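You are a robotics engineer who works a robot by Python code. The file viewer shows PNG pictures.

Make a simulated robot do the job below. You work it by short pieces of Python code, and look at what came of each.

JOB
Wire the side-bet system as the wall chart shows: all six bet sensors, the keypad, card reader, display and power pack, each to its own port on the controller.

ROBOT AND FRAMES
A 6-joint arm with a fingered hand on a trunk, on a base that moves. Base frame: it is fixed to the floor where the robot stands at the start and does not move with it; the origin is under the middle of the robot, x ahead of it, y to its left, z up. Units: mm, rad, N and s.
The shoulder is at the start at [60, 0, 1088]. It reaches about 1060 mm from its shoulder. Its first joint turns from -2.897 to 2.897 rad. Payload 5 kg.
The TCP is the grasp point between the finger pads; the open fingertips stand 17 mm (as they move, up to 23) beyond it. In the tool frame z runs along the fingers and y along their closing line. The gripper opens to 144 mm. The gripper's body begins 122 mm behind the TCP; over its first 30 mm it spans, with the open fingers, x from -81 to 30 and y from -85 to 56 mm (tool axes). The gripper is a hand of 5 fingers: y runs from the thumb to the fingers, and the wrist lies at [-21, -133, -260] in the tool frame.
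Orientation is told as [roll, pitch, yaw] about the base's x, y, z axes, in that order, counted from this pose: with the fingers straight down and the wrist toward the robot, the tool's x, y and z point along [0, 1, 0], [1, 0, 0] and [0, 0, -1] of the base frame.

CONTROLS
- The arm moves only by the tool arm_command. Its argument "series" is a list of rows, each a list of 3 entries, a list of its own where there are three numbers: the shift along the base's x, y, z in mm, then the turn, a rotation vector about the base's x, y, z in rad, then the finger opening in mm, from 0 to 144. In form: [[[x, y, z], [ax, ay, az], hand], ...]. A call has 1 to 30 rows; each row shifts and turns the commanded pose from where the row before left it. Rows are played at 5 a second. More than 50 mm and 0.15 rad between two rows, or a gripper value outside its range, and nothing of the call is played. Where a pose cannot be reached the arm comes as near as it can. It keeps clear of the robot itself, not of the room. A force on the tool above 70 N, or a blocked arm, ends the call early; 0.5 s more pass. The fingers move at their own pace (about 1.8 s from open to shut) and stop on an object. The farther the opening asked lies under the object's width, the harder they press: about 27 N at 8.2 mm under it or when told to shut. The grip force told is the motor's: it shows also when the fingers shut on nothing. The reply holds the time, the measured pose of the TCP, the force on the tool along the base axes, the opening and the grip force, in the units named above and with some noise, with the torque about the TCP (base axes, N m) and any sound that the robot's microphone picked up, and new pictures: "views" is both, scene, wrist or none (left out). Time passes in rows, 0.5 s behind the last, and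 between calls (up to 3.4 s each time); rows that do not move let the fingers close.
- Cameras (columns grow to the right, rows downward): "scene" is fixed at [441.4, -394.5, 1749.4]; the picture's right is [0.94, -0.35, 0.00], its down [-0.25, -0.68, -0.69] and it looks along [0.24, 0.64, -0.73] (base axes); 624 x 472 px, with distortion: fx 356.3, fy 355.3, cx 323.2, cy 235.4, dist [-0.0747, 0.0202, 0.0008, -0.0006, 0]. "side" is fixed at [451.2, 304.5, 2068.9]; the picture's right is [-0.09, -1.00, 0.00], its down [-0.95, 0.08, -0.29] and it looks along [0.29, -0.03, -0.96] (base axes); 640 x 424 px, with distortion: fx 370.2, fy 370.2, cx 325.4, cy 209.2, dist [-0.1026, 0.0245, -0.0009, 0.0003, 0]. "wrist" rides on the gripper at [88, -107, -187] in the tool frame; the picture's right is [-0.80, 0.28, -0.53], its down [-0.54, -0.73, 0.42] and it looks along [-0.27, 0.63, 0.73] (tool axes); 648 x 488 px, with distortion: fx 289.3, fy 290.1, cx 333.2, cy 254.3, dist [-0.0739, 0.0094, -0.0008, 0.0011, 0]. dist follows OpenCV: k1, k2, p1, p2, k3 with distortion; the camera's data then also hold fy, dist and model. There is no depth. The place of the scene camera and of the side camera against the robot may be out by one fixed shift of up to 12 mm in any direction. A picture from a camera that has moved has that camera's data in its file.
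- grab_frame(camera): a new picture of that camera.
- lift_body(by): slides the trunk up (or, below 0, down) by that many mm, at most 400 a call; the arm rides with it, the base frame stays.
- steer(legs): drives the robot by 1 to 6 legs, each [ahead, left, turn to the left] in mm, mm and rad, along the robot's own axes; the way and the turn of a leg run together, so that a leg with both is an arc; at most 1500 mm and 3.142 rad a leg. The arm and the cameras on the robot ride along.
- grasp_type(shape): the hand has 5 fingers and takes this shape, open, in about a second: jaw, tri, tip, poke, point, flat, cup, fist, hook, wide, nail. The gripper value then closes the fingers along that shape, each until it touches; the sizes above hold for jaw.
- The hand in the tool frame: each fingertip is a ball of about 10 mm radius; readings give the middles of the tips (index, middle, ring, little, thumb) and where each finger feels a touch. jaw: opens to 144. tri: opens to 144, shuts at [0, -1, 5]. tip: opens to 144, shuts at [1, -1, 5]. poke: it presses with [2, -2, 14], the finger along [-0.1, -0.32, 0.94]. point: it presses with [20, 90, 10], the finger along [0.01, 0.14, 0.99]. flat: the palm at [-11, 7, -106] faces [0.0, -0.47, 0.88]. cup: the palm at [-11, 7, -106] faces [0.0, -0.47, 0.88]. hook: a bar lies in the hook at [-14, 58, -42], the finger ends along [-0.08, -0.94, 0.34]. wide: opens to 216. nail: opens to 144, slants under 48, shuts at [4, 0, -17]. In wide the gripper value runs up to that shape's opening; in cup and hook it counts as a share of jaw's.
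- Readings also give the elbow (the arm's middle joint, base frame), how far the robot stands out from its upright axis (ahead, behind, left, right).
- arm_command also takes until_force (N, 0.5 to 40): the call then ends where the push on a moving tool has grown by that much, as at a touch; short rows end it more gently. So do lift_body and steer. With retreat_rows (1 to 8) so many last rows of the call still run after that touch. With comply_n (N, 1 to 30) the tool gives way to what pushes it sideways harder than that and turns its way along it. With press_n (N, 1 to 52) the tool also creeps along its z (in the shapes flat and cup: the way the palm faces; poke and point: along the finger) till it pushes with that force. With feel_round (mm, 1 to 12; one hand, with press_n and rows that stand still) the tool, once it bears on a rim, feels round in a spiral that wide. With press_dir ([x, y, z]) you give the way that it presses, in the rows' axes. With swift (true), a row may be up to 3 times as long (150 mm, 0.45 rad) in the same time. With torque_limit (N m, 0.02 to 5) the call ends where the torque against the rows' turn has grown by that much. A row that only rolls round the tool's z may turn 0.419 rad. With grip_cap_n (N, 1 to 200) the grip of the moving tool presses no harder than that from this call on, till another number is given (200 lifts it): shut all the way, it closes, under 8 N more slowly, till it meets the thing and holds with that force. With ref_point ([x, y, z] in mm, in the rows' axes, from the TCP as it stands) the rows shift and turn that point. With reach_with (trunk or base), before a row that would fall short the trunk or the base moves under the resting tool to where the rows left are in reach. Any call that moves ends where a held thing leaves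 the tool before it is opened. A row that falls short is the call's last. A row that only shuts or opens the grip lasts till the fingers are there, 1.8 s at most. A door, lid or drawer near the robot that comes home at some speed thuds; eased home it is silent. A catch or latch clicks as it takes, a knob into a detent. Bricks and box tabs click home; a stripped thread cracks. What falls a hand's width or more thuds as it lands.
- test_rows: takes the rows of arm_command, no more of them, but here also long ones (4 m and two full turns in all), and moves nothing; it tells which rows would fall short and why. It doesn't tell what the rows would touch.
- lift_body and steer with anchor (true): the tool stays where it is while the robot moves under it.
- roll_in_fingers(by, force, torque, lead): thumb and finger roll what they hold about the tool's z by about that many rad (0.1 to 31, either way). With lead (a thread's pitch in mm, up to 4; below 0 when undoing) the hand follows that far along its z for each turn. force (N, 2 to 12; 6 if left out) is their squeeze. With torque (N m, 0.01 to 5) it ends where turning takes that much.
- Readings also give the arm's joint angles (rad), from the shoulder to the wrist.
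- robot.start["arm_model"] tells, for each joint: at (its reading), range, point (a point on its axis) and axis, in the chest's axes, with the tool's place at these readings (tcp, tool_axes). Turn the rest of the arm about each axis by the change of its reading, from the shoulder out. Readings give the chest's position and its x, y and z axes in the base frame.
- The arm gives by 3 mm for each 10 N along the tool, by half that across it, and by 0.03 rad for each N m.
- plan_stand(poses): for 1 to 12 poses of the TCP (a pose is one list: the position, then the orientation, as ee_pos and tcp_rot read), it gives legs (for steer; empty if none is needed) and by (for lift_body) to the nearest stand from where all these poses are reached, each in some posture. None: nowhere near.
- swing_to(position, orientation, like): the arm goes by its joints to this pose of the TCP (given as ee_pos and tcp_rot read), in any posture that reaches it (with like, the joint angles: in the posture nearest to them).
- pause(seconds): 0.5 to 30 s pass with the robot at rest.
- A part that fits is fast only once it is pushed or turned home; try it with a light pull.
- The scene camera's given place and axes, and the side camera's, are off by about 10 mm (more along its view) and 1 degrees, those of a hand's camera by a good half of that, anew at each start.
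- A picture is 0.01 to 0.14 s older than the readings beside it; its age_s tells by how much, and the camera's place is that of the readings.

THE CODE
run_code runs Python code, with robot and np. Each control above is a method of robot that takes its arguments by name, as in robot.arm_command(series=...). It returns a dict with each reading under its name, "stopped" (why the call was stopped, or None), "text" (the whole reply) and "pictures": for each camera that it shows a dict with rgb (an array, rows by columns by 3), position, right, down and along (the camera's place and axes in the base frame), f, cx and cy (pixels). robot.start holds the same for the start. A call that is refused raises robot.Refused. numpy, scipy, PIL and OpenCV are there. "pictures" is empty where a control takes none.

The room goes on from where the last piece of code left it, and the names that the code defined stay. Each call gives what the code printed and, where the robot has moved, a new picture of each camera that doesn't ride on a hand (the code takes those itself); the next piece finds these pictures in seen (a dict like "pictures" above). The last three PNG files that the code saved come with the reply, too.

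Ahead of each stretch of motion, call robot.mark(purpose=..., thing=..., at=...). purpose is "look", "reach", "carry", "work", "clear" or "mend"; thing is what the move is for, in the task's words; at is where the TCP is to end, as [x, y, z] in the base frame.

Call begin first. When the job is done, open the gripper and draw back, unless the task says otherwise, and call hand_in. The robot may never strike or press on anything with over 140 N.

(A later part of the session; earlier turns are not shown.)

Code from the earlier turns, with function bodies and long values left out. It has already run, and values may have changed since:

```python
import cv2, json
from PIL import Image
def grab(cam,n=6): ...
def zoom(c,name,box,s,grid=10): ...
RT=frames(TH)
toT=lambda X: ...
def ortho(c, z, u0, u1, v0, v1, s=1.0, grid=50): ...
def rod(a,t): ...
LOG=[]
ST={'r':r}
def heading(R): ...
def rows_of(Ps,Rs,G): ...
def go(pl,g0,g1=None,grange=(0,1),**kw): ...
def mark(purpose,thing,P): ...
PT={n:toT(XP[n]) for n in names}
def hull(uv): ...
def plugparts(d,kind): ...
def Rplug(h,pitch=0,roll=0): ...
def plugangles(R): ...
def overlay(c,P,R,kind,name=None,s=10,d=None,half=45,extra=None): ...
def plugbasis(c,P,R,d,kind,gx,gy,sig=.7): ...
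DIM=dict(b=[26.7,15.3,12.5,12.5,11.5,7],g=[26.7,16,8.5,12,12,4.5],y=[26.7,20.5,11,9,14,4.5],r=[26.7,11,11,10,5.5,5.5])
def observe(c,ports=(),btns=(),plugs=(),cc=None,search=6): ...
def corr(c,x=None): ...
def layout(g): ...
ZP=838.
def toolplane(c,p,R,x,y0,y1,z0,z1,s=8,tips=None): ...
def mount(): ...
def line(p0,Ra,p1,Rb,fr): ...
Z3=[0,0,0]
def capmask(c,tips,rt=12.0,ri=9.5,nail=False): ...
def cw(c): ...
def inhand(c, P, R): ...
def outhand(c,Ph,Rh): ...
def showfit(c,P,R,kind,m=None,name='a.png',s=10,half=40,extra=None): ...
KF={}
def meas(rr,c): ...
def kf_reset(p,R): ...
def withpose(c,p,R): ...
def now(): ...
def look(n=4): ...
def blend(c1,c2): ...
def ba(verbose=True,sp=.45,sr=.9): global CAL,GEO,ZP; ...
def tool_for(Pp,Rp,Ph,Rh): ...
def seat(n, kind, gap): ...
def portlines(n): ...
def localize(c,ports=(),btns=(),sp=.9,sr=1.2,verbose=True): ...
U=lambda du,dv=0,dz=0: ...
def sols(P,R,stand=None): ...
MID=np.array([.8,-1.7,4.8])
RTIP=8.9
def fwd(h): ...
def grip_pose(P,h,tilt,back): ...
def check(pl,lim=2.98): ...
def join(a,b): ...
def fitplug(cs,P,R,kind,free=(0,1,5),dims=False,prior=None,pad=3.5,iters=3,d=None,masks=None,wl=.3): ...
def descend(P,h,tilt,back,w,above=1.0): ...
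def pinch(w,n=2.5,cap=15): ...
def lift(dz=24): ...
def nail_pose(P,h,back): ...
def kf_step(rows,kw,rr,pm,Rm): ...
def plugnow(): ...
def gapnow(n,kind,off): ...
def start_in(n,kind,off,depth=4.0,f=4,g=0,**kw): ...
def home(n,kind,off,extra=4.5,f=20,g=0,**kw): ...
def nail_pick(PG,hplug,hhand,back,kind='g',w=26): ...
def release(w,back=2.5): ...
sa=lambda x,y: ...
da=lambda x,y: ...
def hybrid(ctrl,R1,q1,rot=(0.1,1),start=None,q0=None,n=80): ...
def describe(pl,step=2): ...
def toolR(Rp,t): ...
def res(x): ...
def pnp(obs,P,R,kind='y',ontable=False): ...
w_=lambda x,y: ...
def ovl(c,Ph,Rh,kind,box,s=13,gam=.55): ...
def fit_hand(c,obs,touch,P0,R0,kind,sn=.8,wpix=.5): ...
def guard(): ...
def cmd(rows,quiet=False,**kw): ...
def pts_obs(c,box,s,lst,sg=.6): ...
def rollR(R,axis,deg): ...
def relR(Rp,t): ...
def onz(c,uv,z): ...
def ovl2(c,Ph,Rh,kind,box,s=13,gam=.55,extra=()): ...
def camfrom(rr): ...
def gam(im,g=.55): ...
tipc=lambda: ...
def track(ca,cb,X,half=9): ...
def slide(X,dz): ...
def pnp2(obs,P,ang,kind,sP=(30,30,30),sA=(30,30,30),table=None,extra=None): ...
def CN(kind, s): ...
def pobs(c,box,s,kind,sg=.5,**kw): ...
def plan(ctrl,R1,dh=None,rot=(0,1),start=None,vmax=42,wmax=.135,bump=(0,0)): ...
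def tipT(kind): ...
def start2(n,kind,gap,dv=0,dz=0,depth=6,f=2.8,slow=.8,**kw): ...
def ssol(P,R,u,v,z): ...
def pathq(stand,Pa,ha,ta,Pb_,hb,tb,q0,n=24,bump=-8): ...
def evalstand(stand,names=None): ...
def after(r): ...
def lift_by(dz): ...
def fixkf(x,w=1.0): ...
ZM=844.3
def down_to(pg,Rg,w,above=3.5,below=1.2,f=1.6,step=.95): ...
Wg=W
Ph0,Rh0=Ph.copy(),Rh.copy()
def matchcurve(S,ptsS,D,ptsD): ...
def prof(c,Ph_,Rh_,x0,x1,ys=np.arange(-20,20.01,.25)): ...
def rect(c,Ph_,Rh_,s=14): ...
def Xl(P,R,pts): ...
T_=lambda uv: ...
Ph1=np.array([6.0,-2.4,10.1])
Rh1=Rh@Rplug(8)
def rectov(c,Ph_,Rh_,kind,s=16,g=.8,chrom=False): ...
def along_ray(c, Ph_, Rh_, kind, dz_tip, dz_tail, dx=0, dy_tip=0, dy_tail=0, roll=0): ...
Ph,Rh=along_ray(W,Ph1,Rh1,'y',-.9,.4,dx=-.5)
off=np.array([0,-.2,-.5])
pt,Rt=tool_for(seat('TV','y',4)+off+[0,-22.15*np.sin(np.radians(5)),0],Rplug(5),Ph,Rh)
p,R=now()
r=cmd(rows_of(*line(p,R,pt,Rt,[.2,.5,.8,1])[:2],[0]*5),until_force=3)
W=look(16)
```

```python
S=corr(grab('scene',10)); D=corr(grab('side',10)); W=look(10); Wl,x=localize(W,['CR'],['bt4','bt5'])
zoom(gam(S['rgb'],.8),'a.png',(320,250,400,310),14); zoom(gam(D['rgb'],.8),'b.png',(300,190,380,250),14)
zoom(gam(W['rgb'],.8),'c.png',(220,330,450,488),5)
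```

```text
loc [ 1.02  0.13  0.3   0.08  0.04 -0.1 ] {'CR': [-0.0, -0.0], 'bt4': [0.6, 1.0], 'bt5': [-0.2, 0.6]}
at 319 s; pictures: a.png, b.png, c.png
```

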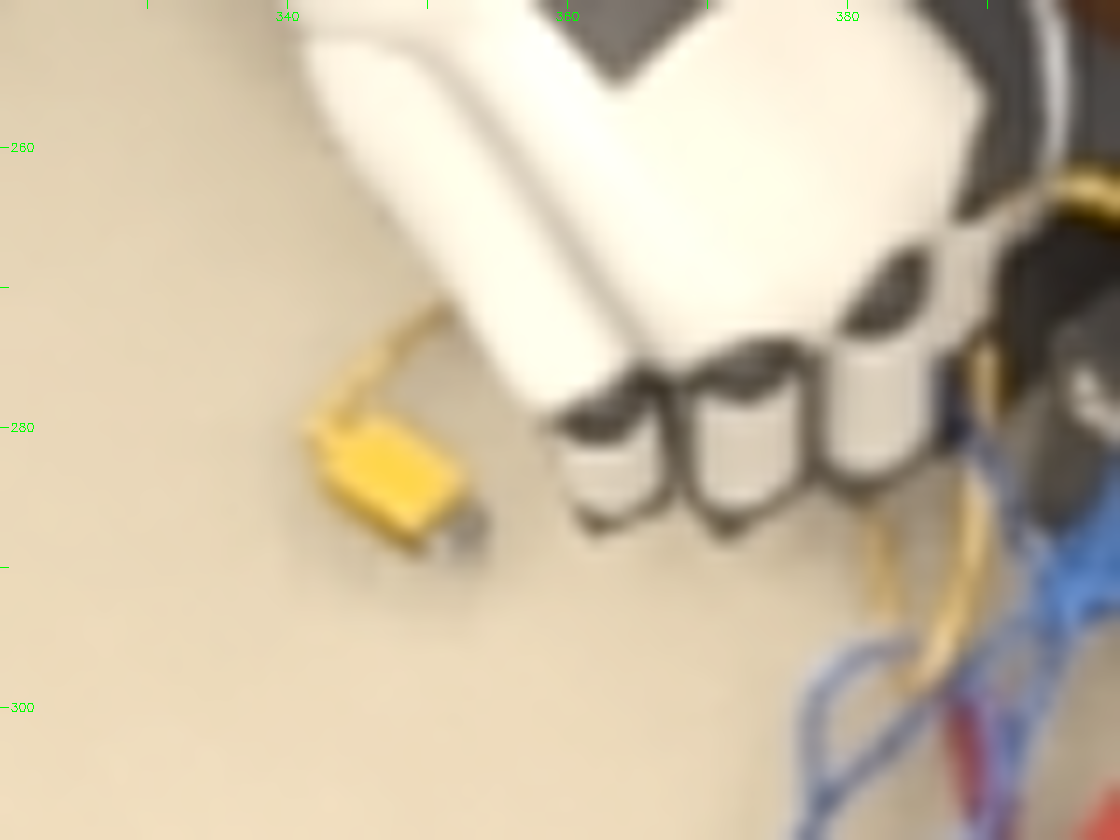

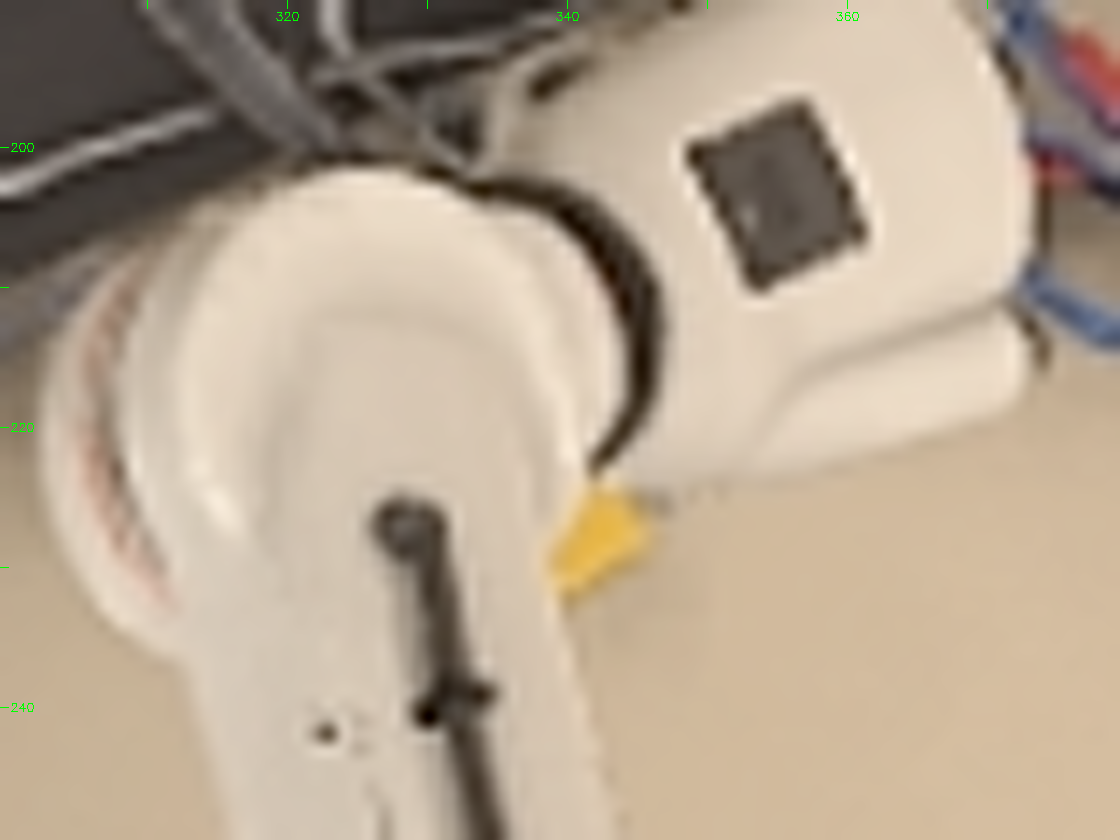

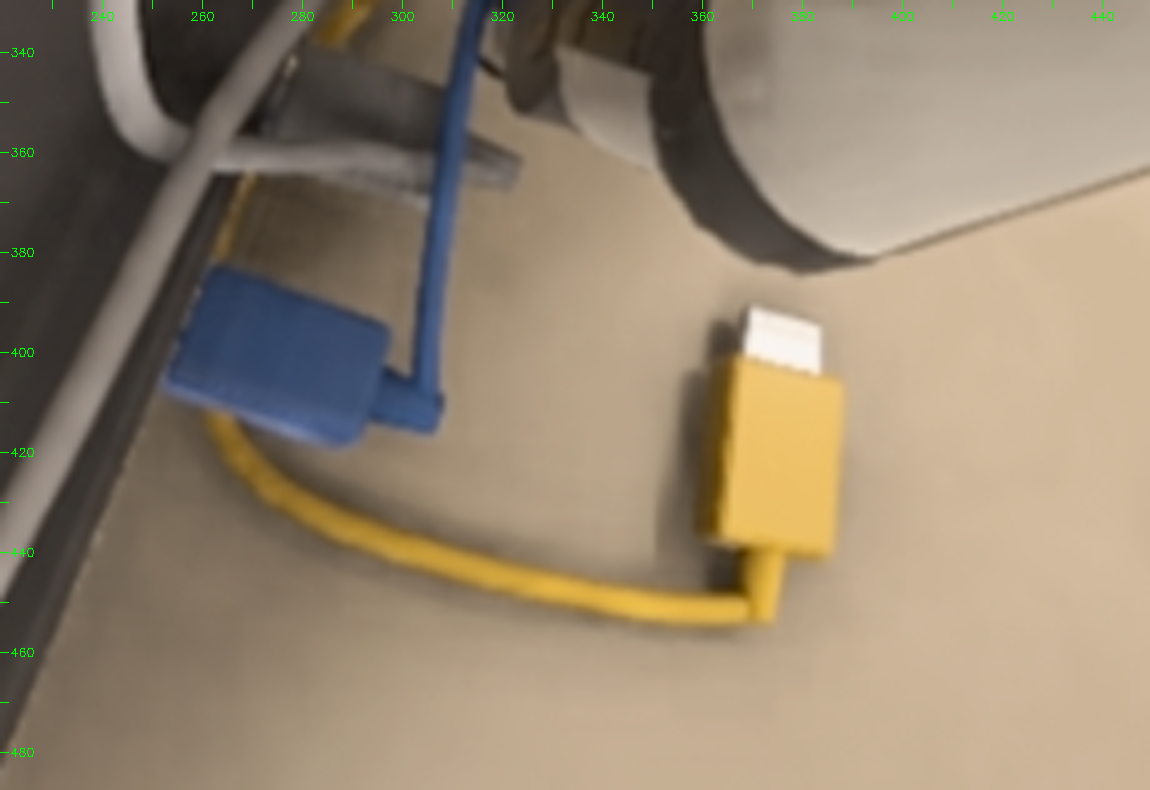

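```python
box=(220,330,450,488)
ob=[pobs(Wl,box,5,'y',bfnu=(738,357),bfxu=(843,380),brxu=(833,558),brnu=(720,542),brnd=(698,535),bfnd=(712,360),tfnu=(750,306),tfxu=(822,324),rel=(760,620))]
ob.append(pobs(S,(320,250,400,310),14,'y',sg=.7,bfxu=(415,535),bfnu=(470,480),rel=(308,428)))
PY,RY,e=pnp2(ob,(775,-65,849.5),(-70,0,0),'y',table=.3); print(PY,plugangles(RY),e.round(1))
P2,R2,d2,e=fitplug(Wl,np.r_[PY[:2],ZM+5.25],Rplug(plugangles(RY)[0]),'y'); print(P2,plugangles(R2),e)
overlay(Wl,P2,R2,'y','a.png',s=10)
hY=plugangles(R2)[0]
pg,Rg=grip_pose(P2-[1,0,0],hY,2,7.5); print(pg,MID,RTIP)
p,R=now(); pa=pg+[0,0,22]
pl=plan([p+[-35,-4,6],pa+[0,-15,28],pa],Rg,rot=(.15,.95)); check(pl); describe(pl,1)
```

```text
[771.41 -60.01 850.09] [-81.55   2.56   1.89] [-0.5  0.6  0.9  0.5  1.3 -0.3  0.7 -1.8 -1.8  0.3 -1.   1.3  0.1  0.3  0.4 -0.5 -0.4 -1.  -0.1 -1.   0.  -1.3  0.6  0.2 -0.1  0.2  0.  -0.4  0.1  0.1 -0.1]
[771.36 -60.18 849.55] [-83.61  -0.     0.  ] 0.8425150928241913
[767.73 -51.96 858.13] [ 0.8 -1.7  4.8] 8.9
rows 14 maxerr 0.0 max dq 0.15 qmax [ 0.23  0.59  1.84 -1.03  2.58  1.77] qmin [ 0.14  0.14  1.18 -1.31  1.09  1.53] end [ 0.22  0.59  1.2  -1.27  2.56  1.77]
0 [ 837. -113.  886.] h -1 lean 14 wrist [ 756.   20. 1134.] cam [ 879.   -7. 1090.] [ 0.23  0.18  1.79 -1.03  1.09  1.53]
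1 [ 822. -111.  889.] h -1 lean 14 wrist [ 741.   22. 1137.] cam [ 864.   -6. 1093.] [ 0.23  0.14  1.84 -1.04  1.09  1.53]
2 [ 809. -106.  892.] h -6 lean 13 wrist [ 744.   34. 1141.] cam [ 863.   -5. 1095.] [ 0.2   0.14  1.83 -1.07  1.2   1.58]
3 [ 803. -101.  894.] h -13 lean 12 wrist [ 759.   44. 1144.] cam [ 872.   -8. 1096.] [ 0.17  0.17  1.78 -1.11  1.35  1.62]
4 [798. -97. 895.] h -20 lean 11 wrist [ 777.   51. 1146.] cam [ 881.  -15. 1096.] [ 0.15  0.21  1.72 -1.14  1.49  1.65]
5 [793. -93. 896.] h -27 lean 10 wrist [ 795.   55. 1148.] cam [ 890.  -23. 1095.] [ 0.14  0.26  1.66 -1.16  1.63  1.67]
6 [789. -90. 896.] h -35 lean 9 wrist [ 813.   55. 1150.] cam [ 897.  -34. 1095.] [ 0.14  0.31  1.59 -1.18  1.76  1.68]
7 [786. -86. 896.] h -42 lean 8 wrist [ 831.   52. 1151.] cam [ 902.  -46. 1094.] [ 0.14  0.36  1.52 -1.21  1.9   1.69]
8 [783. -82. 896.] h -49 lean 7 wrist [ 847.   46. 1152.] cam [ 905.  -59. 1093.] [ 0.15  0.41  1.45 -1.23  2.03  1.7 ]
9 [780. -78. 896.] h -56 lean 6 wrist [ 862.   37. 1152.] cam [ 906.  -73. 1091.] [ 0.16  0.45  1.38 -1.25  2.16  1.7 ]
10 [777. -74. 895.] h -63 lean 5 wrist [ 875.   26. 1153.] cam [ 904.  -87. 1089.] [ 0.17  0.5   1.31 -1.27  2.28  1.69]
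11 [774. -69. 894.] h -70 lean 4 wrist [ 885.   14. 1152.] cam [ 900. -102. 1087.] [ 0.19  0.54  1.25 -1.3   2.4   1.69]
12 [771. -64. 892.] h -77 lean 3 wrist [ 893.    0. 1150.] cam [ 893. -115. 1083.] [ 0.21  0.57  1.2  -1.31  2.51  1.7 ]
13 [769. -58. 888.] h -82 lean 2 wrist [ 896.   -9. 1147.] cam [ 886. -123. 1078.] [ 0.22  0.59  1.18 -1.31  2.58  1.72]
14 [768. -52. 880.] h -84 lean 2 wrist [ 897.   -7. 1139.] cam [ 883. -121. 1070.] [ 0.22  0.59  1.2  -1.27  2.56  1.77]
at 319 s; pictures: a.png
```

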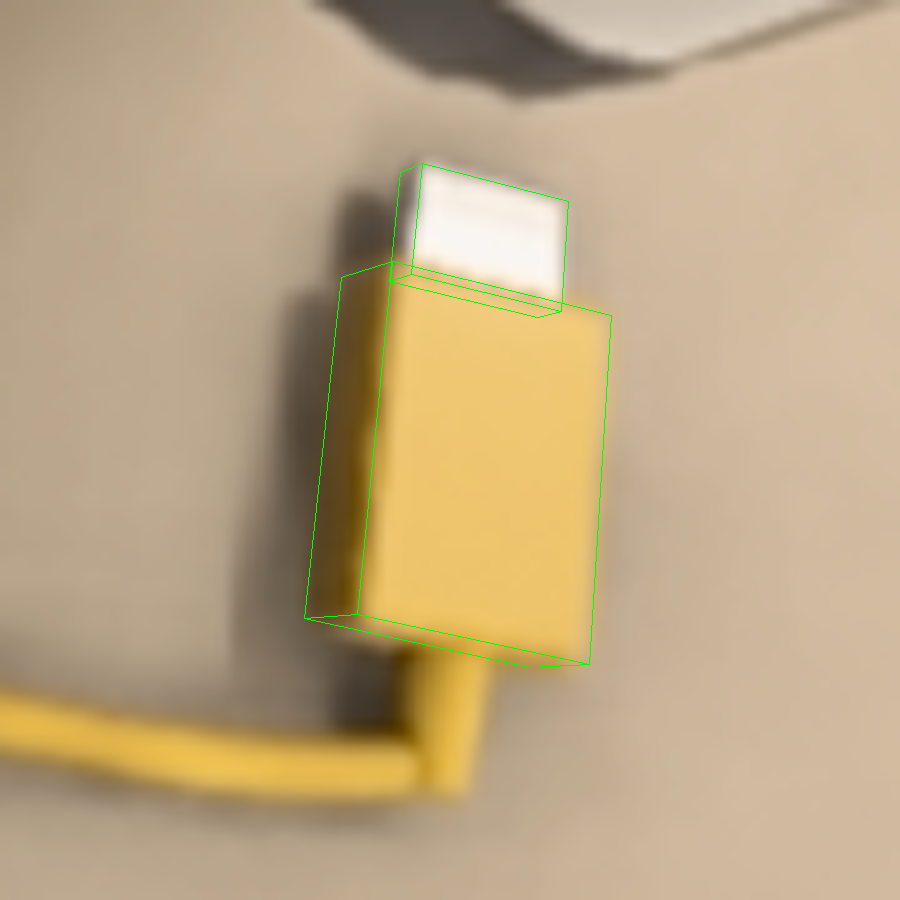

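```python
t_=robot.test_rows(series=rows_of(pl[0],pl[1],[28]*len(pl[0]))); print(t_['text'][:300])
if 'short' not in t_['text'] or 'no row' in t_['text'].lower() or 'none' in t_['text'].lower():
    mark('mend','display lead plug that slipped',pg)
    r=go(pl,0,28,grange=(.08,.5),grip_cap_n=200); print(r['fingertips'])
    W=look(10); Image.fromarray(cv2.resize(gam(W['rgb'],.7),None,fx=1.6,fy=1.6,interpolation=cv2.INTER_CUBIC)).save('c.png')
    P3,R3,d3,e=fitplug(W,np.r_[P2[:2]-[1,0],ZP+5.25],R2,'y',masks=[capmask(W,r['fingertips'])]); print(P3,plugangles(R3),e); overlay(W,P3,R3,'y','a.png')
```

```text
every row is in reach
fingertips at the last pose, as now bent (base frame): [[728.0, 220.0, 876.0], [734.0, 242.0, 948.0], [727.0, 265.0, 959.0], [720.0, 280.0, 968.0], [746.0, 233.0, 877.0]]
t 321.8 stop None | tcp [767.7  -51.99 880.23] h -83.66 z-axis [ 0.12 -2.05] | [-0.6, 0.3, -0.7] [0.0, -0.01, 0.0] 27.5 0.0 q [ 0.22  0.59  1.2  -1.28  2.56  1.77]
    ["joints allow a turn about the tool's z of: [1.222, -2.443]"]
[[0.4, 23.2, 5.4], [-13.1, -5.2, -66.7], [-34.6, -9.7, -77.3], [-50.7, -12.7, -87.5], [0.5, -24.5, 4.0]]
[772.21 -61.03 849.21] [-84.84  -0.     0.  ] 1.05144507532696
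at 322 s; pictures: scene, side, c.png, a.png
```

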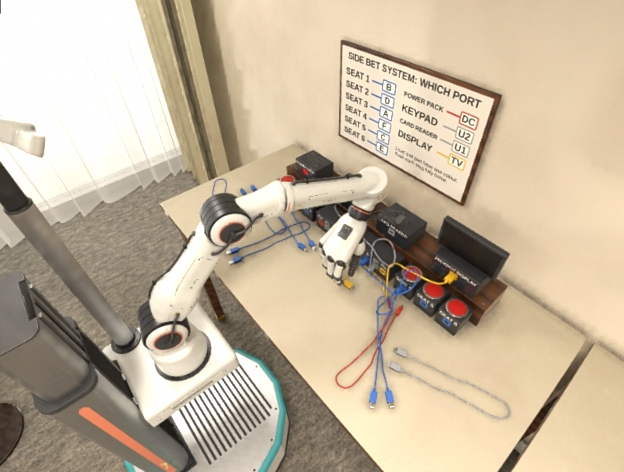

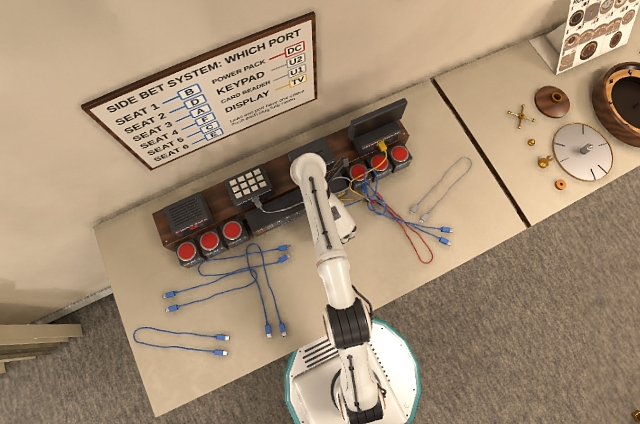

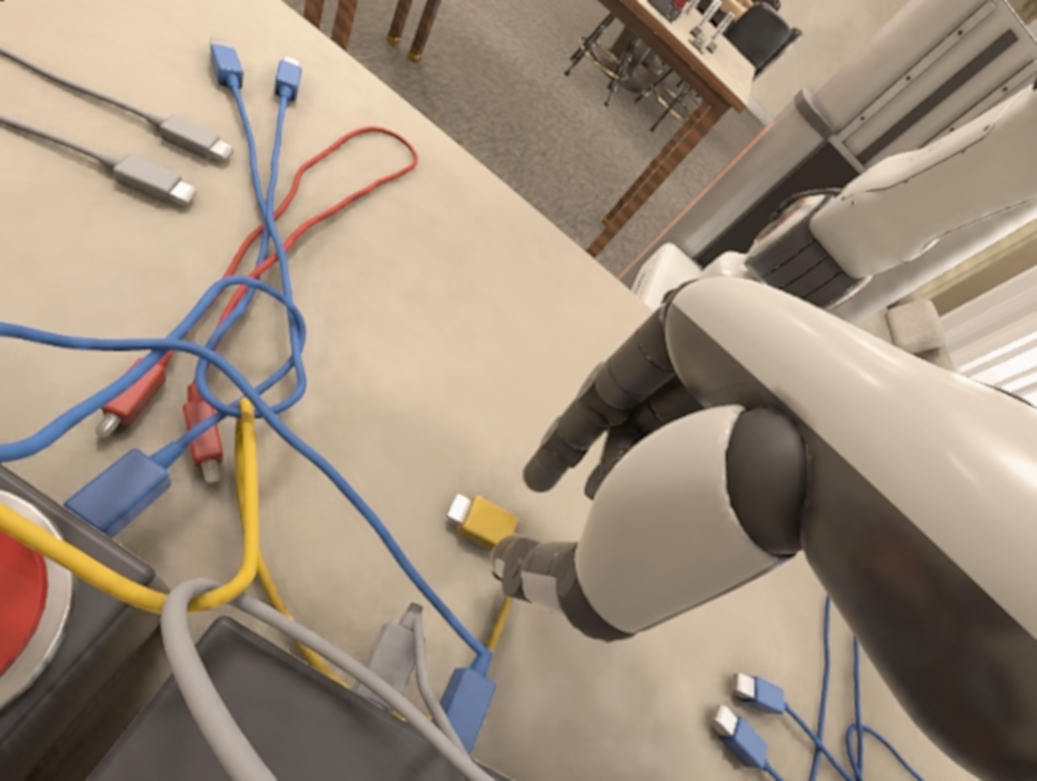

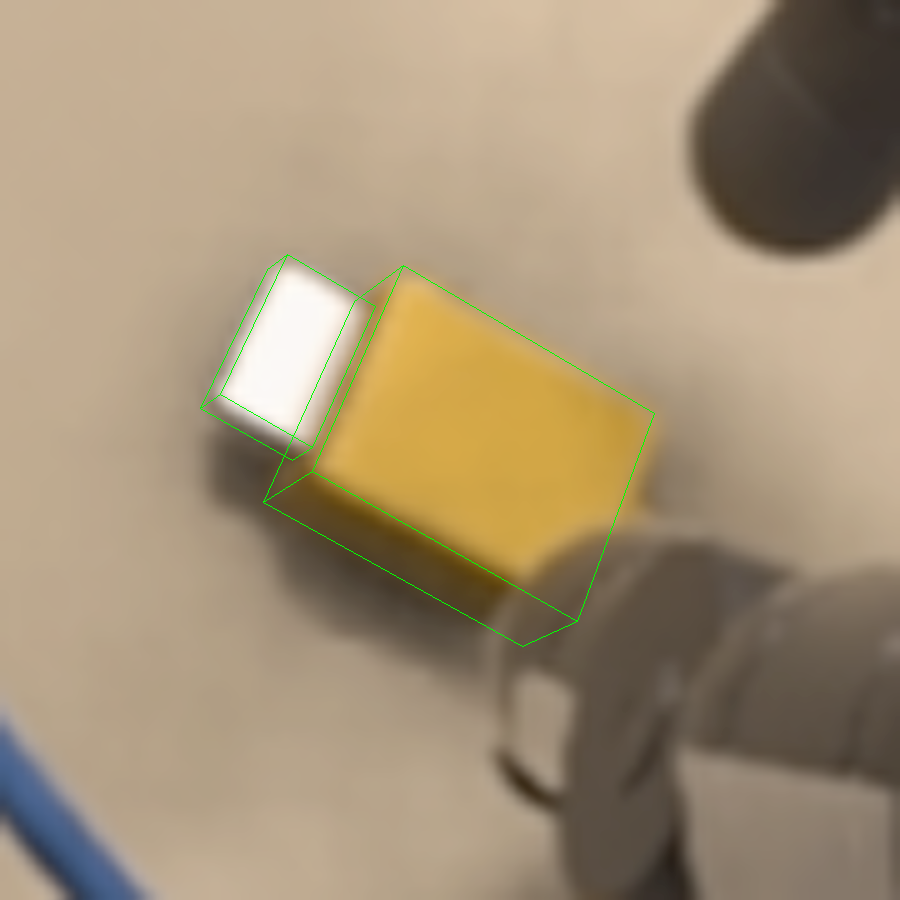

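```python
PYk=np.array([771.6,-60.7,849.25]); pg,Rg=grip_pose(PYk,-84,1.5,7.0); pg[2]=858.5
p,R=now(); Ps,Rs,_=line(p,R,pg,Rg,[.25,.55,.8,.94,1]); Ps[1:,:2]=p[:2]+(pg[:2]-p[:2])*np.array([.5,.9,1,1,1])[:,None]
r=cmd(rows_of(Ps,Rs,[28,28,28,24.5,24.5,24.5]),until_force=4); print(r['fingertips'])
r=cmd([[Z3,Z3,24.5]]*2+[[Z3,Z3,0]]*2,press_n=9,press_dir=[0,0,-1],grip_cap_n=30); print(r['fingertips'],toT(r['wrist_force']))
W=look(12); P3,R3,d3,e=fitplug(W,PYk,Rplug(-84),'y',masks=[capmask(W,r['fingertips'],12,9)]); print(P3,plugangles(R3),e,inhand(W,P3,R3)[0])
Ph,Rh=inhand(W,P3,R3); Image.fromarray(np.hstack([rectov(W,Ph,Rh,'y'),rectov(W,Ph,Rh,'y',chrom=True)])).save('a.png')
```

```text
t 324.0 stop None | tcp [769.23 -53.13 858.59] h -83.95 z-axis [ 0.17 -1.54] | [-0.8, 0.0, -0.3] [-0.03, -0.04, 0.01] 23.5 0.1 q [ 0.22  0.61  1.23 -1.19  2.46  1.85]
    ["joints allow a turn about the tool's z of: [1.222, -2.443]"]
[[-0.2, 21.9, 6.6], [-12.3, -5.6, -67.4], [-35.2, -10.2, -78.6], [-51.9, -11.6, -86.3], [0.0, -24.4, 4.2]]
t 325.3 stop None | tcp [769.09 -53.06 855.87] h -83.95 z-axis [ 0.16 -1.55] | [-3.4, -0.9, 8.1] [-0.13, 0.18, -0.03] 16.9 26.8 q [ 0.22  0.61  1.23 -1.19  2.46  1.86]
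    ['mean force: [-1.72, -1.07, 8.16]', 'touch: [[2.3, 15.1, 9.3], -, -, -, [0.5, -8.4, 5.4]]', "joints allow a turn about the tool's z of: [1.222, -2.443]"]
[[0.8, 18.0, 6.2], [-12.1, -6.0, -71.1], [-35.8, -9.7, -82.2], [-50.4, -11.2, -90.9], [0.3, -17.2, 4.0]] [-3.5   0.38  8.1 ]
[766.78 -61.09 849.25] [-79.45  -0.     0.  ] 1.2274652415091774 [7.85 2.29 9.3 ]
at 325 s; pictures: scene, side, a.png
```

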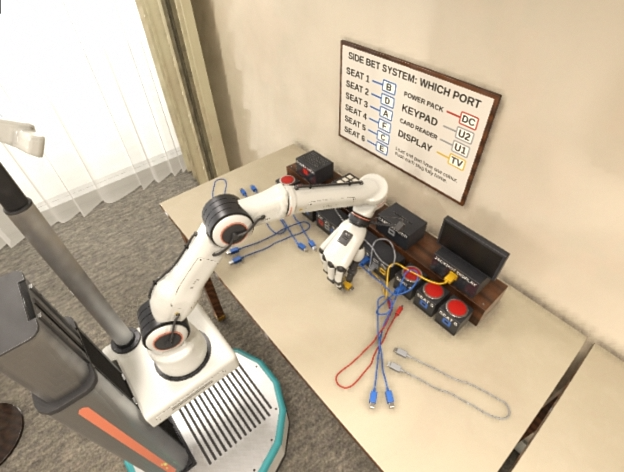

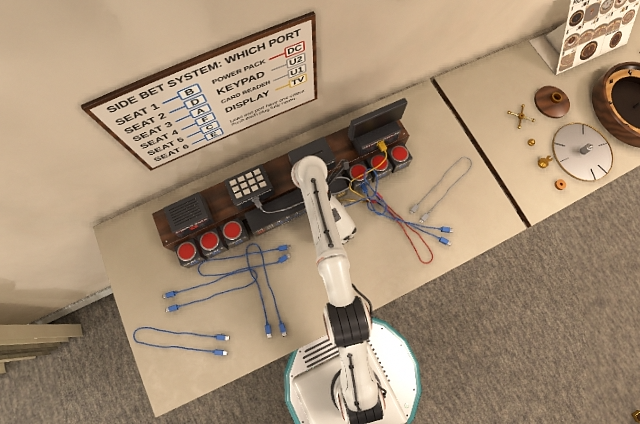

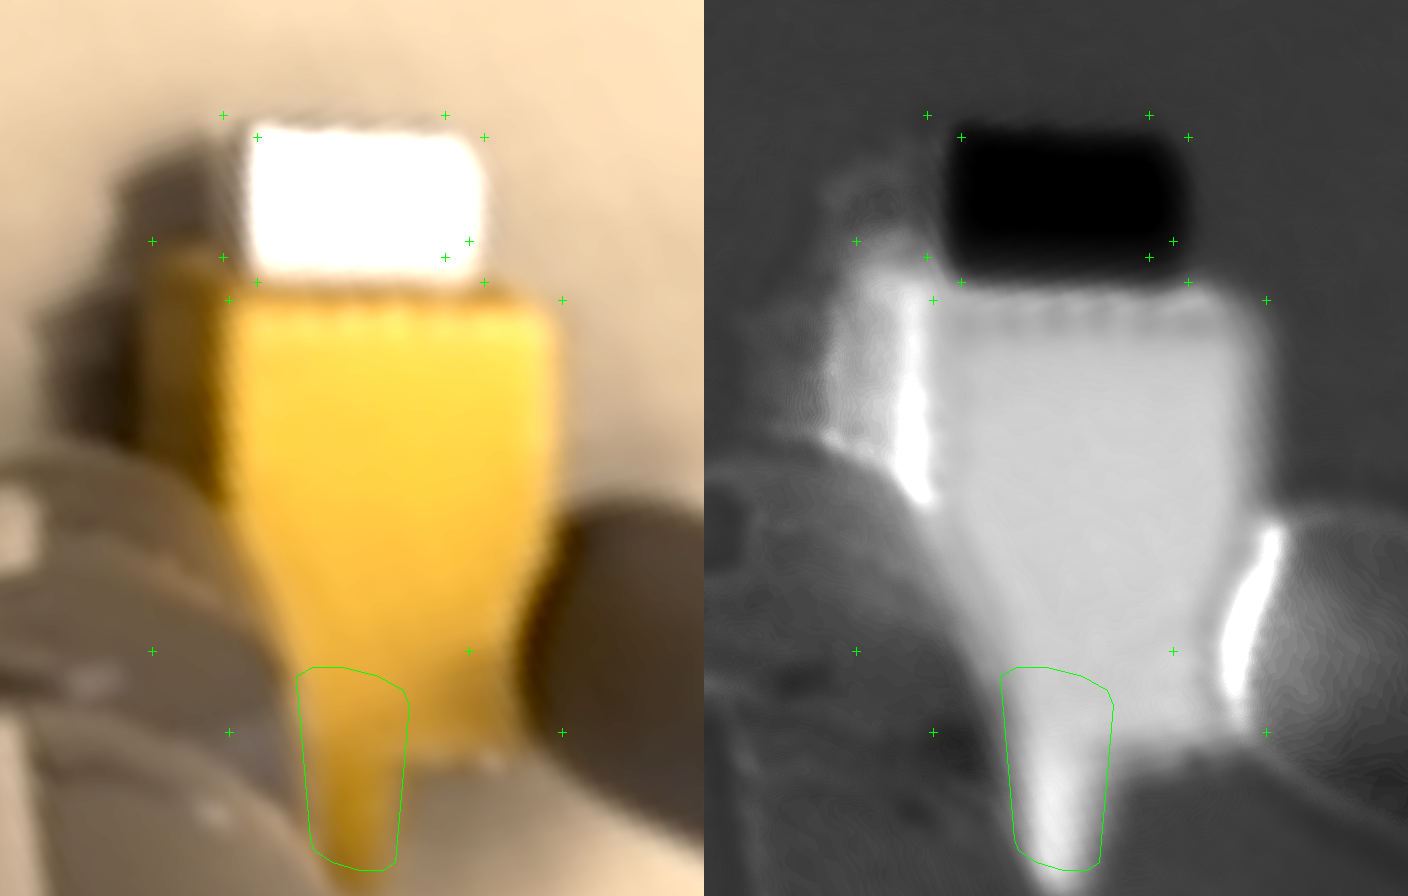

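```python
p,R=now(); piv=p+R@[0,20,18]; Rr=R@rod(np.array([1.,0,0]),np.radians(-3)); pr_=piv-Rr@[0,20,18]
r=cmd(rows_of(*line(p,R,pr_,Rr,[.1,.55,1,1])[:2],[0]*5),press_n=10,press_dir=[0,0,-1],grip_cap_n=4); print(r['fingertips'],toT(r['wrist_force']))
r=cmd([[Z3,Z3,0]]*2,press_n=8,press_dir=[0,0,-1],grip_cap_n=200); print(r['fingertips'],toT(r['wrist_force']))
W=look(12); P3,R3,d3,e=fitplug(W,P3,R3,'y',masks=[capmask(W,r['fingertips'],12,9)]); print(P3,plugangles(R3),e,inhand(W,P3,R3)[0],KF['true'][0],toT(r['ee_pos']))
Ph,Rh=inhand(W,P3,R3); Image.fromarray(np.hstack([rectov(W,Ph,Rh,'y'),rectov(W,Ph,Rh,'y',chrom=True)])).save('a.png')
```

```text
t 326.6 stop None | tcp [770.11 -52.82 855.07] h -83.94 z-axis [-2.8  -1.86] | [-1.4, 2.5, 10.0] [0.08, -0.17, 0.05] 16.5 4.5 q [ 0.21  0.65  1.18 -1.28  2.57  1.77]
    ['touch: [[-0.2, 12.8, 5.7], -, -, -, [3.2, -17.2, 12.8]]', "joints allow a turn about the tool's z of: [1.222, -2.443]"]
[[0.8, 19.1, 6.4], [-12.3, -4.1, -83.6], [-35.4, -7.5, -91.7], [-53.2, -8.3, -98.7], [-1.6, -17.1, 4.7]] [-0.41  2.84 10.  ]
t 327.5 stop None | tcp [770.17 -52.78 854.64] h -83.93 z-axis [-2.78 -1.87] | [-0.6, 1.4, 8.9] [0.08, -0.14, 0.03] 15.1 27.3 q [ 0.22  0.65  1.17 -1.29  2.57  1.77]
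    ['mean force: [0.36, 2.94, 8.24]', 'touch: [[3.3, 11.7, 5.8], -, -, -, [0.9, -11.7, 7.8]]', "joints allow a turn about the tool's z of: [1.222, -2.443]"]
[[5.5, 18.3, 6.2], [-12.3, -2.8, -82.1], [-35.8, -7.3, -92.6], [-51.7, -7.3, -99.4], [-0.8, -16.4, 3.5]] [-0.06  1.52  8.9 ]
[770.95 -60.4  849.25] [-80.85  -0.     0.  ] 1.4203517677325437 [7.99 0.27 8.13] [770.72 -52.17 857.13] [770.98 -52.16 857.  ]
at 328 s; pictures: scene, side, a.png
```

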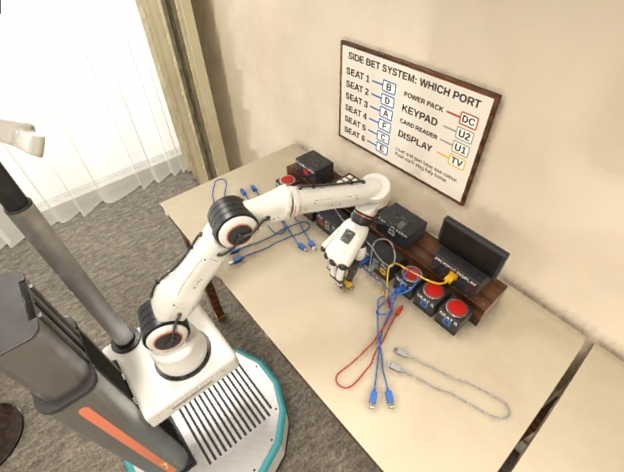

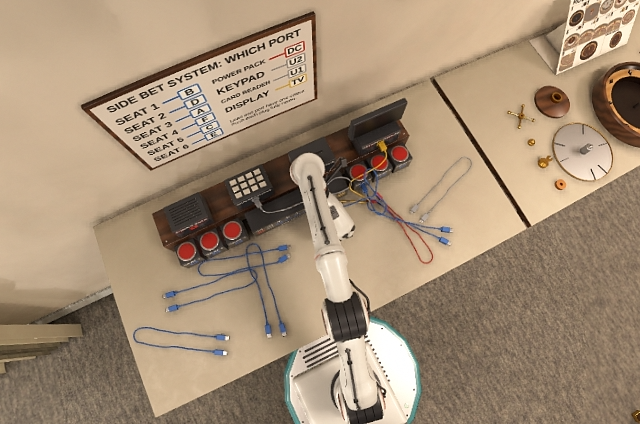

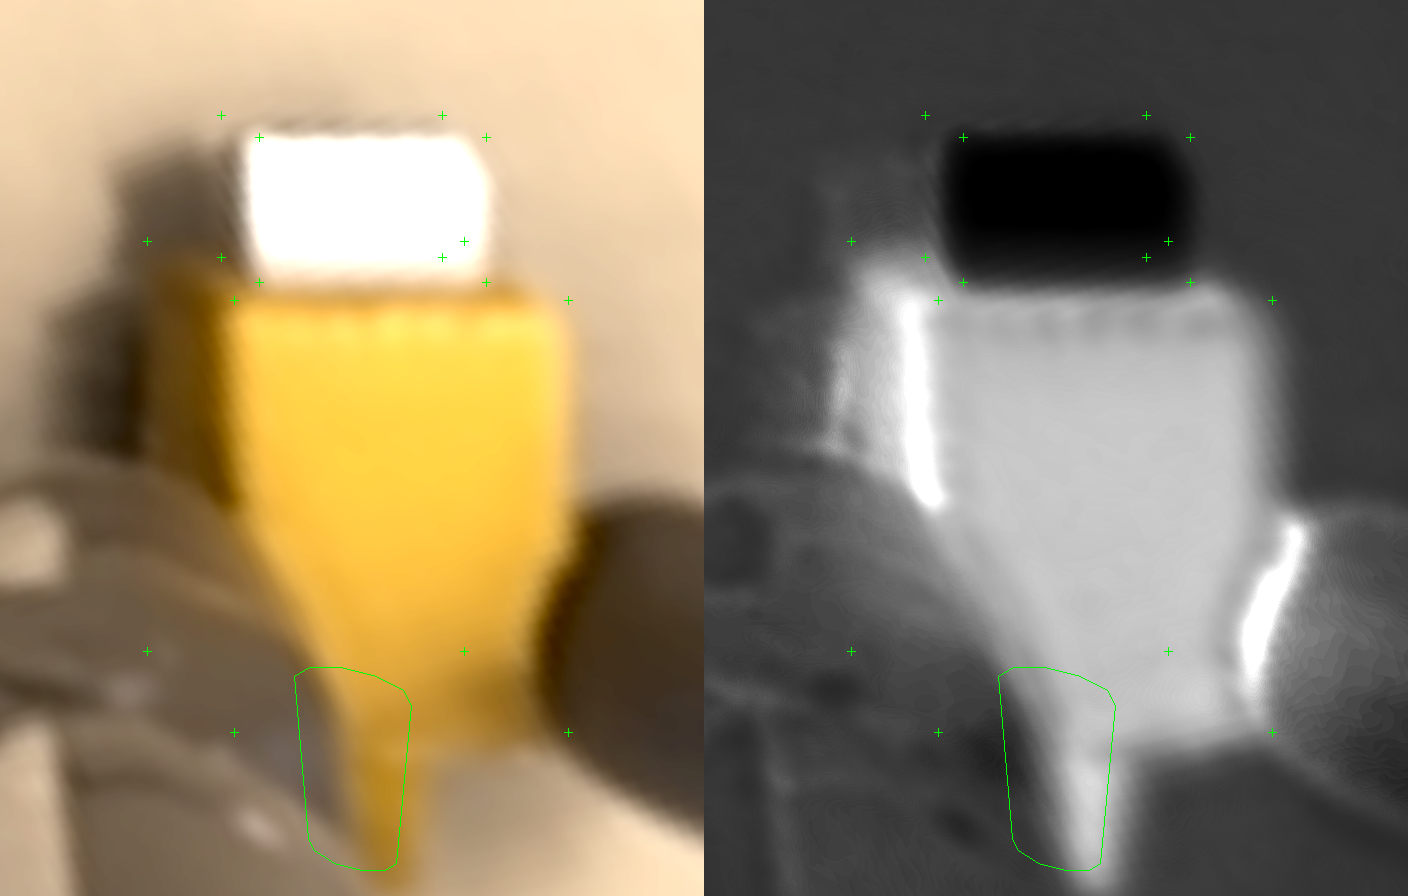

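```python
Ph=Ph+Rh@[0,-.75,0]; Rh=Rh@Rplug(1.8); Ph0,Rh0,Wg=Ph.copy(),Rh.copy(),W; print(Ph0,plugangles(plugnow()[1]))
off=np.array([0,-.3,-.3])
def seatyaw(n,kind,gap,yaw,dz=0,dv=0):  # plug centre when its tip centre is gap before the port, plug yawed
    return PT[n]+[-gap,dv,dz]-fwd(yaw)*(DIM[kind][0]/2+DIM[kind][3])
pt,Rt=tool_for(seatyaw('TV','y',75,11,38,0)+off,Rplug(11),Ph,Rh); p,R=now(); print(pt,heading(Rt))
pl=plan([p+[0,0,35],pt+[-12,25,-8],pt],Rt,rot=(.12,.97),wmax=.12)
if check(pl):
    mark('carry','display lead plug to port TV',tool_for(seat('TV','y',-9),Rplug(4),Ph,Rh)[0])
    r=go(pl,0); print(r['fingertips'])
    W=look(14); Image.fromarray(cv2.resize(gam(W['rgb'],.7),None,fx=1.6,fy=1.6,interpolation=cv2.INTER_CUBIC)).save('c.png')
    Image.fromarray(np.hstack([rectov(W,Ph,Rh,'y'),rectov(W,Ph,Rh,'y',chrom=True)])).save('a.png')
    Wl,x=localize(W,['CR','TV','E','D'],['bt4','bt5'])
```

```text
[8.02 1.02 8.17] [-79.05  -0.     0.  ]
[ 766.12 -112.54  924.04] 6.2016424757459205
rows 16 maxerr 0.0 max dq 0.11 qmax [ 0.22  0.65  1.84 -1.1   2.66  1.77] qmin [ 0.13  0.06  1.15 -1.38  1.29  1.19] end [ 0.22  0.06  1.84 -1.1   1.29  1.19]
t 330.6 stop stopped in row 14: the held thing left the tool; the commanded pose is now the measured one | tcp [762.01 -89.84 913.08] h -15.05 z-axis [ 0.33 -3.02] | [-0.4, -0.7, 0.6] [0.01, 0.02, 0.0] 0.0 7.1 q [ 0.14  0.19  1.71 -1.2   1.65  1.39]
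    ["joints allow a turn about the tool's z of: [1.396, -1.222]", 'stopped in row 14: the held thing left the tool; the commanded pose is now the measured one']
[[2.1, 11.5, 6.0], [-12.4, -5.9, -67.3], [-36.3, -11.7, -79.0], [-52.4, -12.5, -88.2], [0.5, -9.9, 4.2]]
loc [-0.16 -0.29 -2.43 -0.52  0.45  0.63] {'CR': [-0.1, 0.1], 'TV': [-39.7, 102.1], 'E': [5.9, -19.5], 'D': [0.8, -4.6], 'bt4': [1.2, 0.1], 'bt5': [0.6, -0.5]}
at 331 s; pictures: scene, side, c.png, a.png
```

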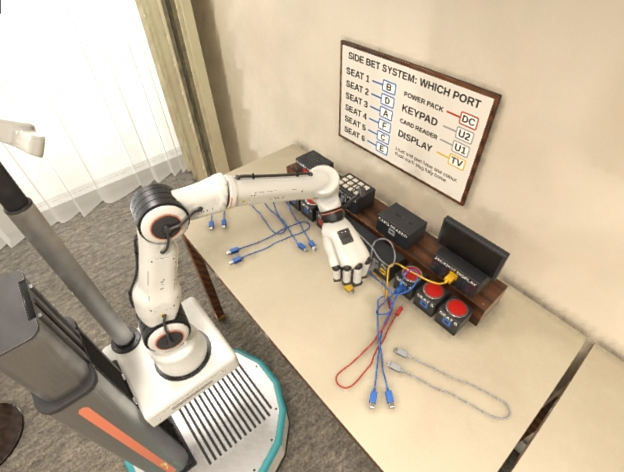

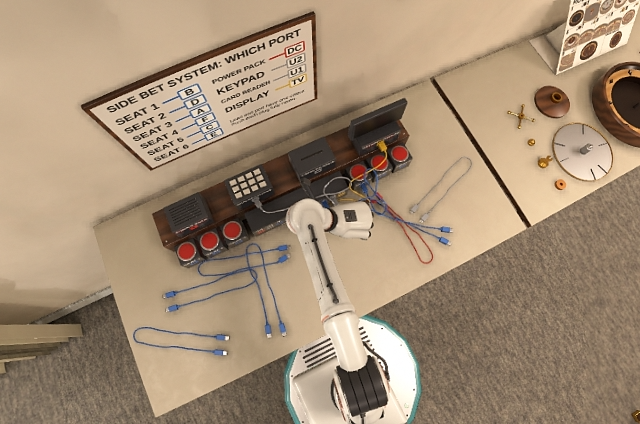

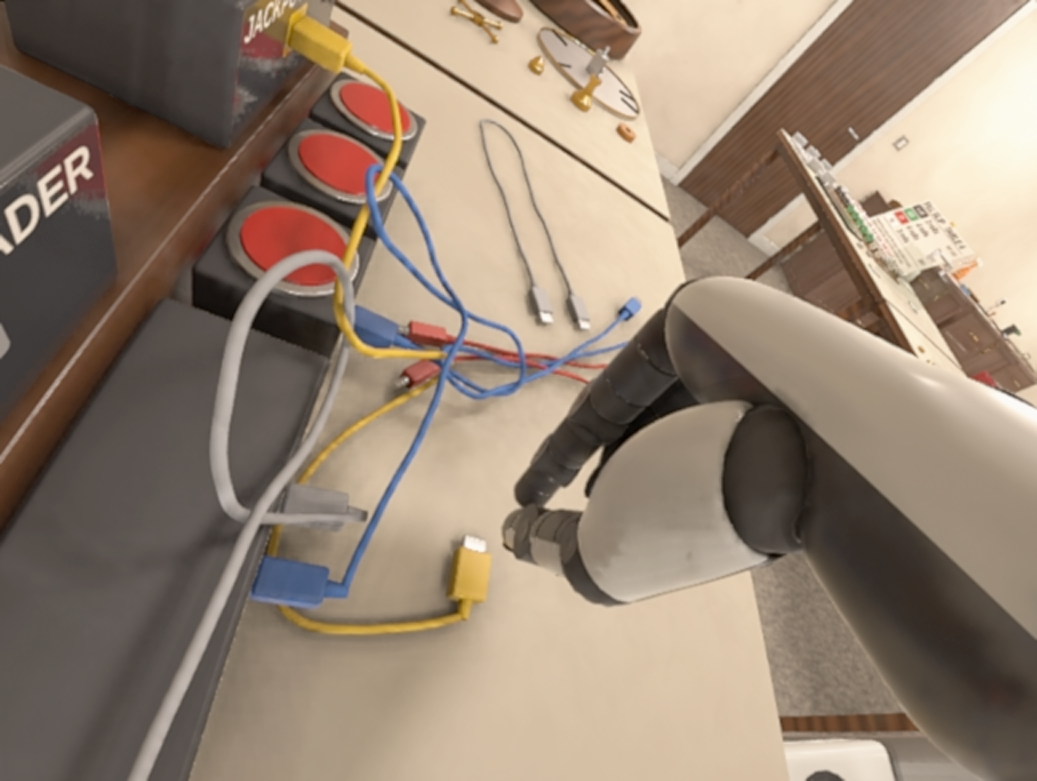

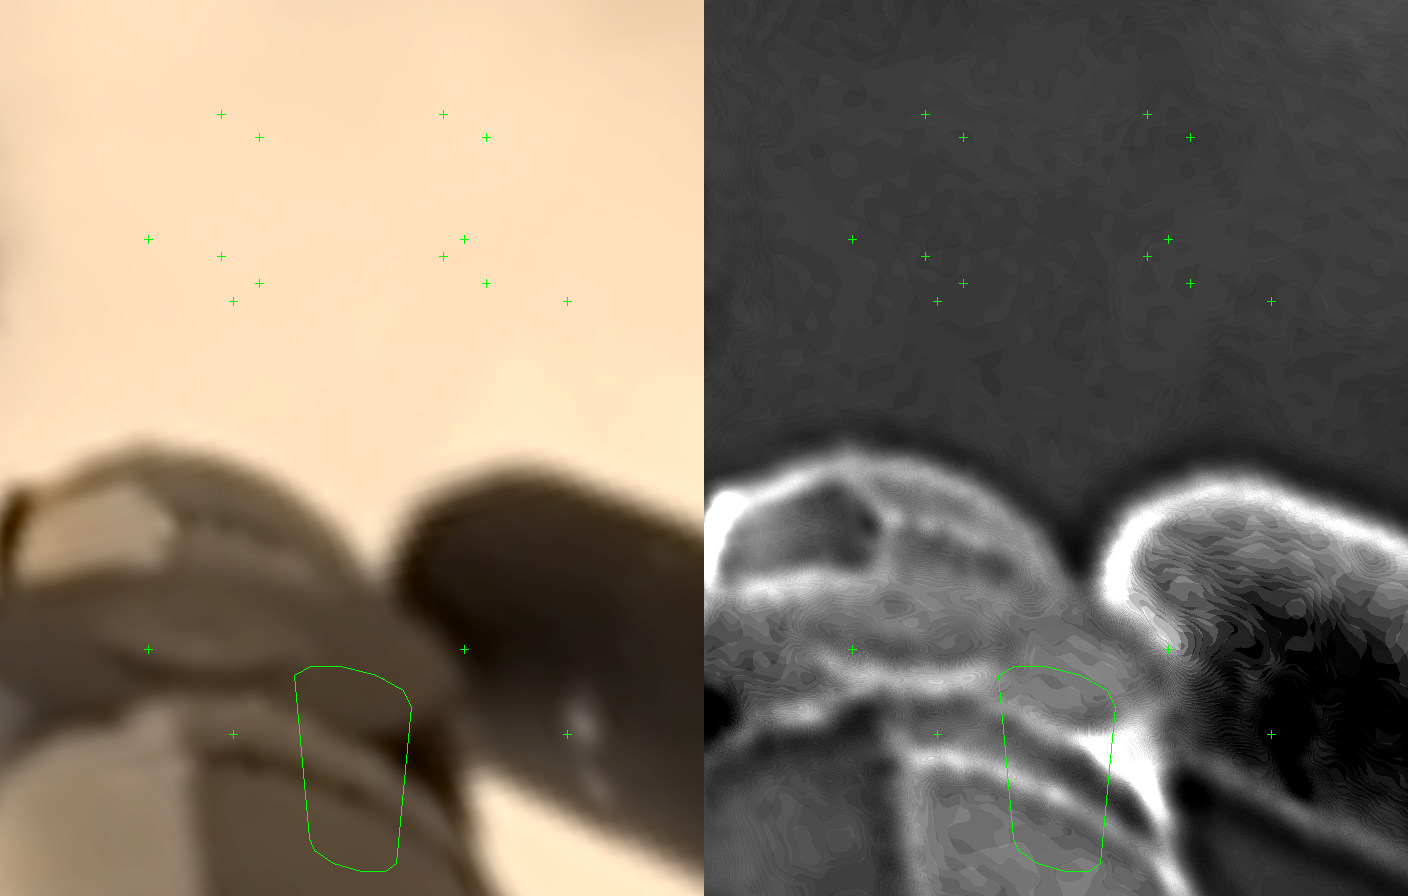

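```python
S=corr(grab('scene',10)); D=corr(grab('side',10)); W=look(10)
print(KF['true'][0],toT(ST['r']['ee_pos']))
X0=onz(W,(294,360),ZP+8); print(X0)
P2,R2,d2,e=fitplug(W,np.r_[X0[:2],ZP+5.25],Rplug(-85),'y'); print(P2,plugangles(R2),e)
a_=overlay(W,P2,R2,'y',s=8)
GP={}
for nm,uv,h_ in (('g2a',(722,-321),107),('g2b',(678,-338),108)):
    Pq,Rq,dq,e=fitplug([W,S,D],np.r_[uv,ZP+4.1],Rplug(h_),'g'); GP[nm]=(Pq,Rq); print(nm,Pq,plugangles(Rq),e)
b_=overlay(W,*GP['g2a'],'g',s=12,half=30)
Image.fromarray(np.hstack([a_,b_])).save('a.png')
Image.fromarray(np.hstack([ortho(D,850,560,900,-420,20,1.8),ortho(S,850,560,900,-420,20,1.8)])).save('b.png')
```

```text
[762.01 -89.83 913.07] [762.25 -90.48 913.1 ]
[763.73 -69.4  851.96]
[763.74 -70.51 849.21] [-92.24  -0.     0.  ] 0.8052179152359867
g2a [ 723.06 -322.    848.06] [108.33  -0.     0.  ] 0.8483071083097511
g2b [ 672.27 -314.08  848.06] [120.41  -0.     0.  ] 3.316029418845076
at 331 s; pictures: a.png, b.png
```

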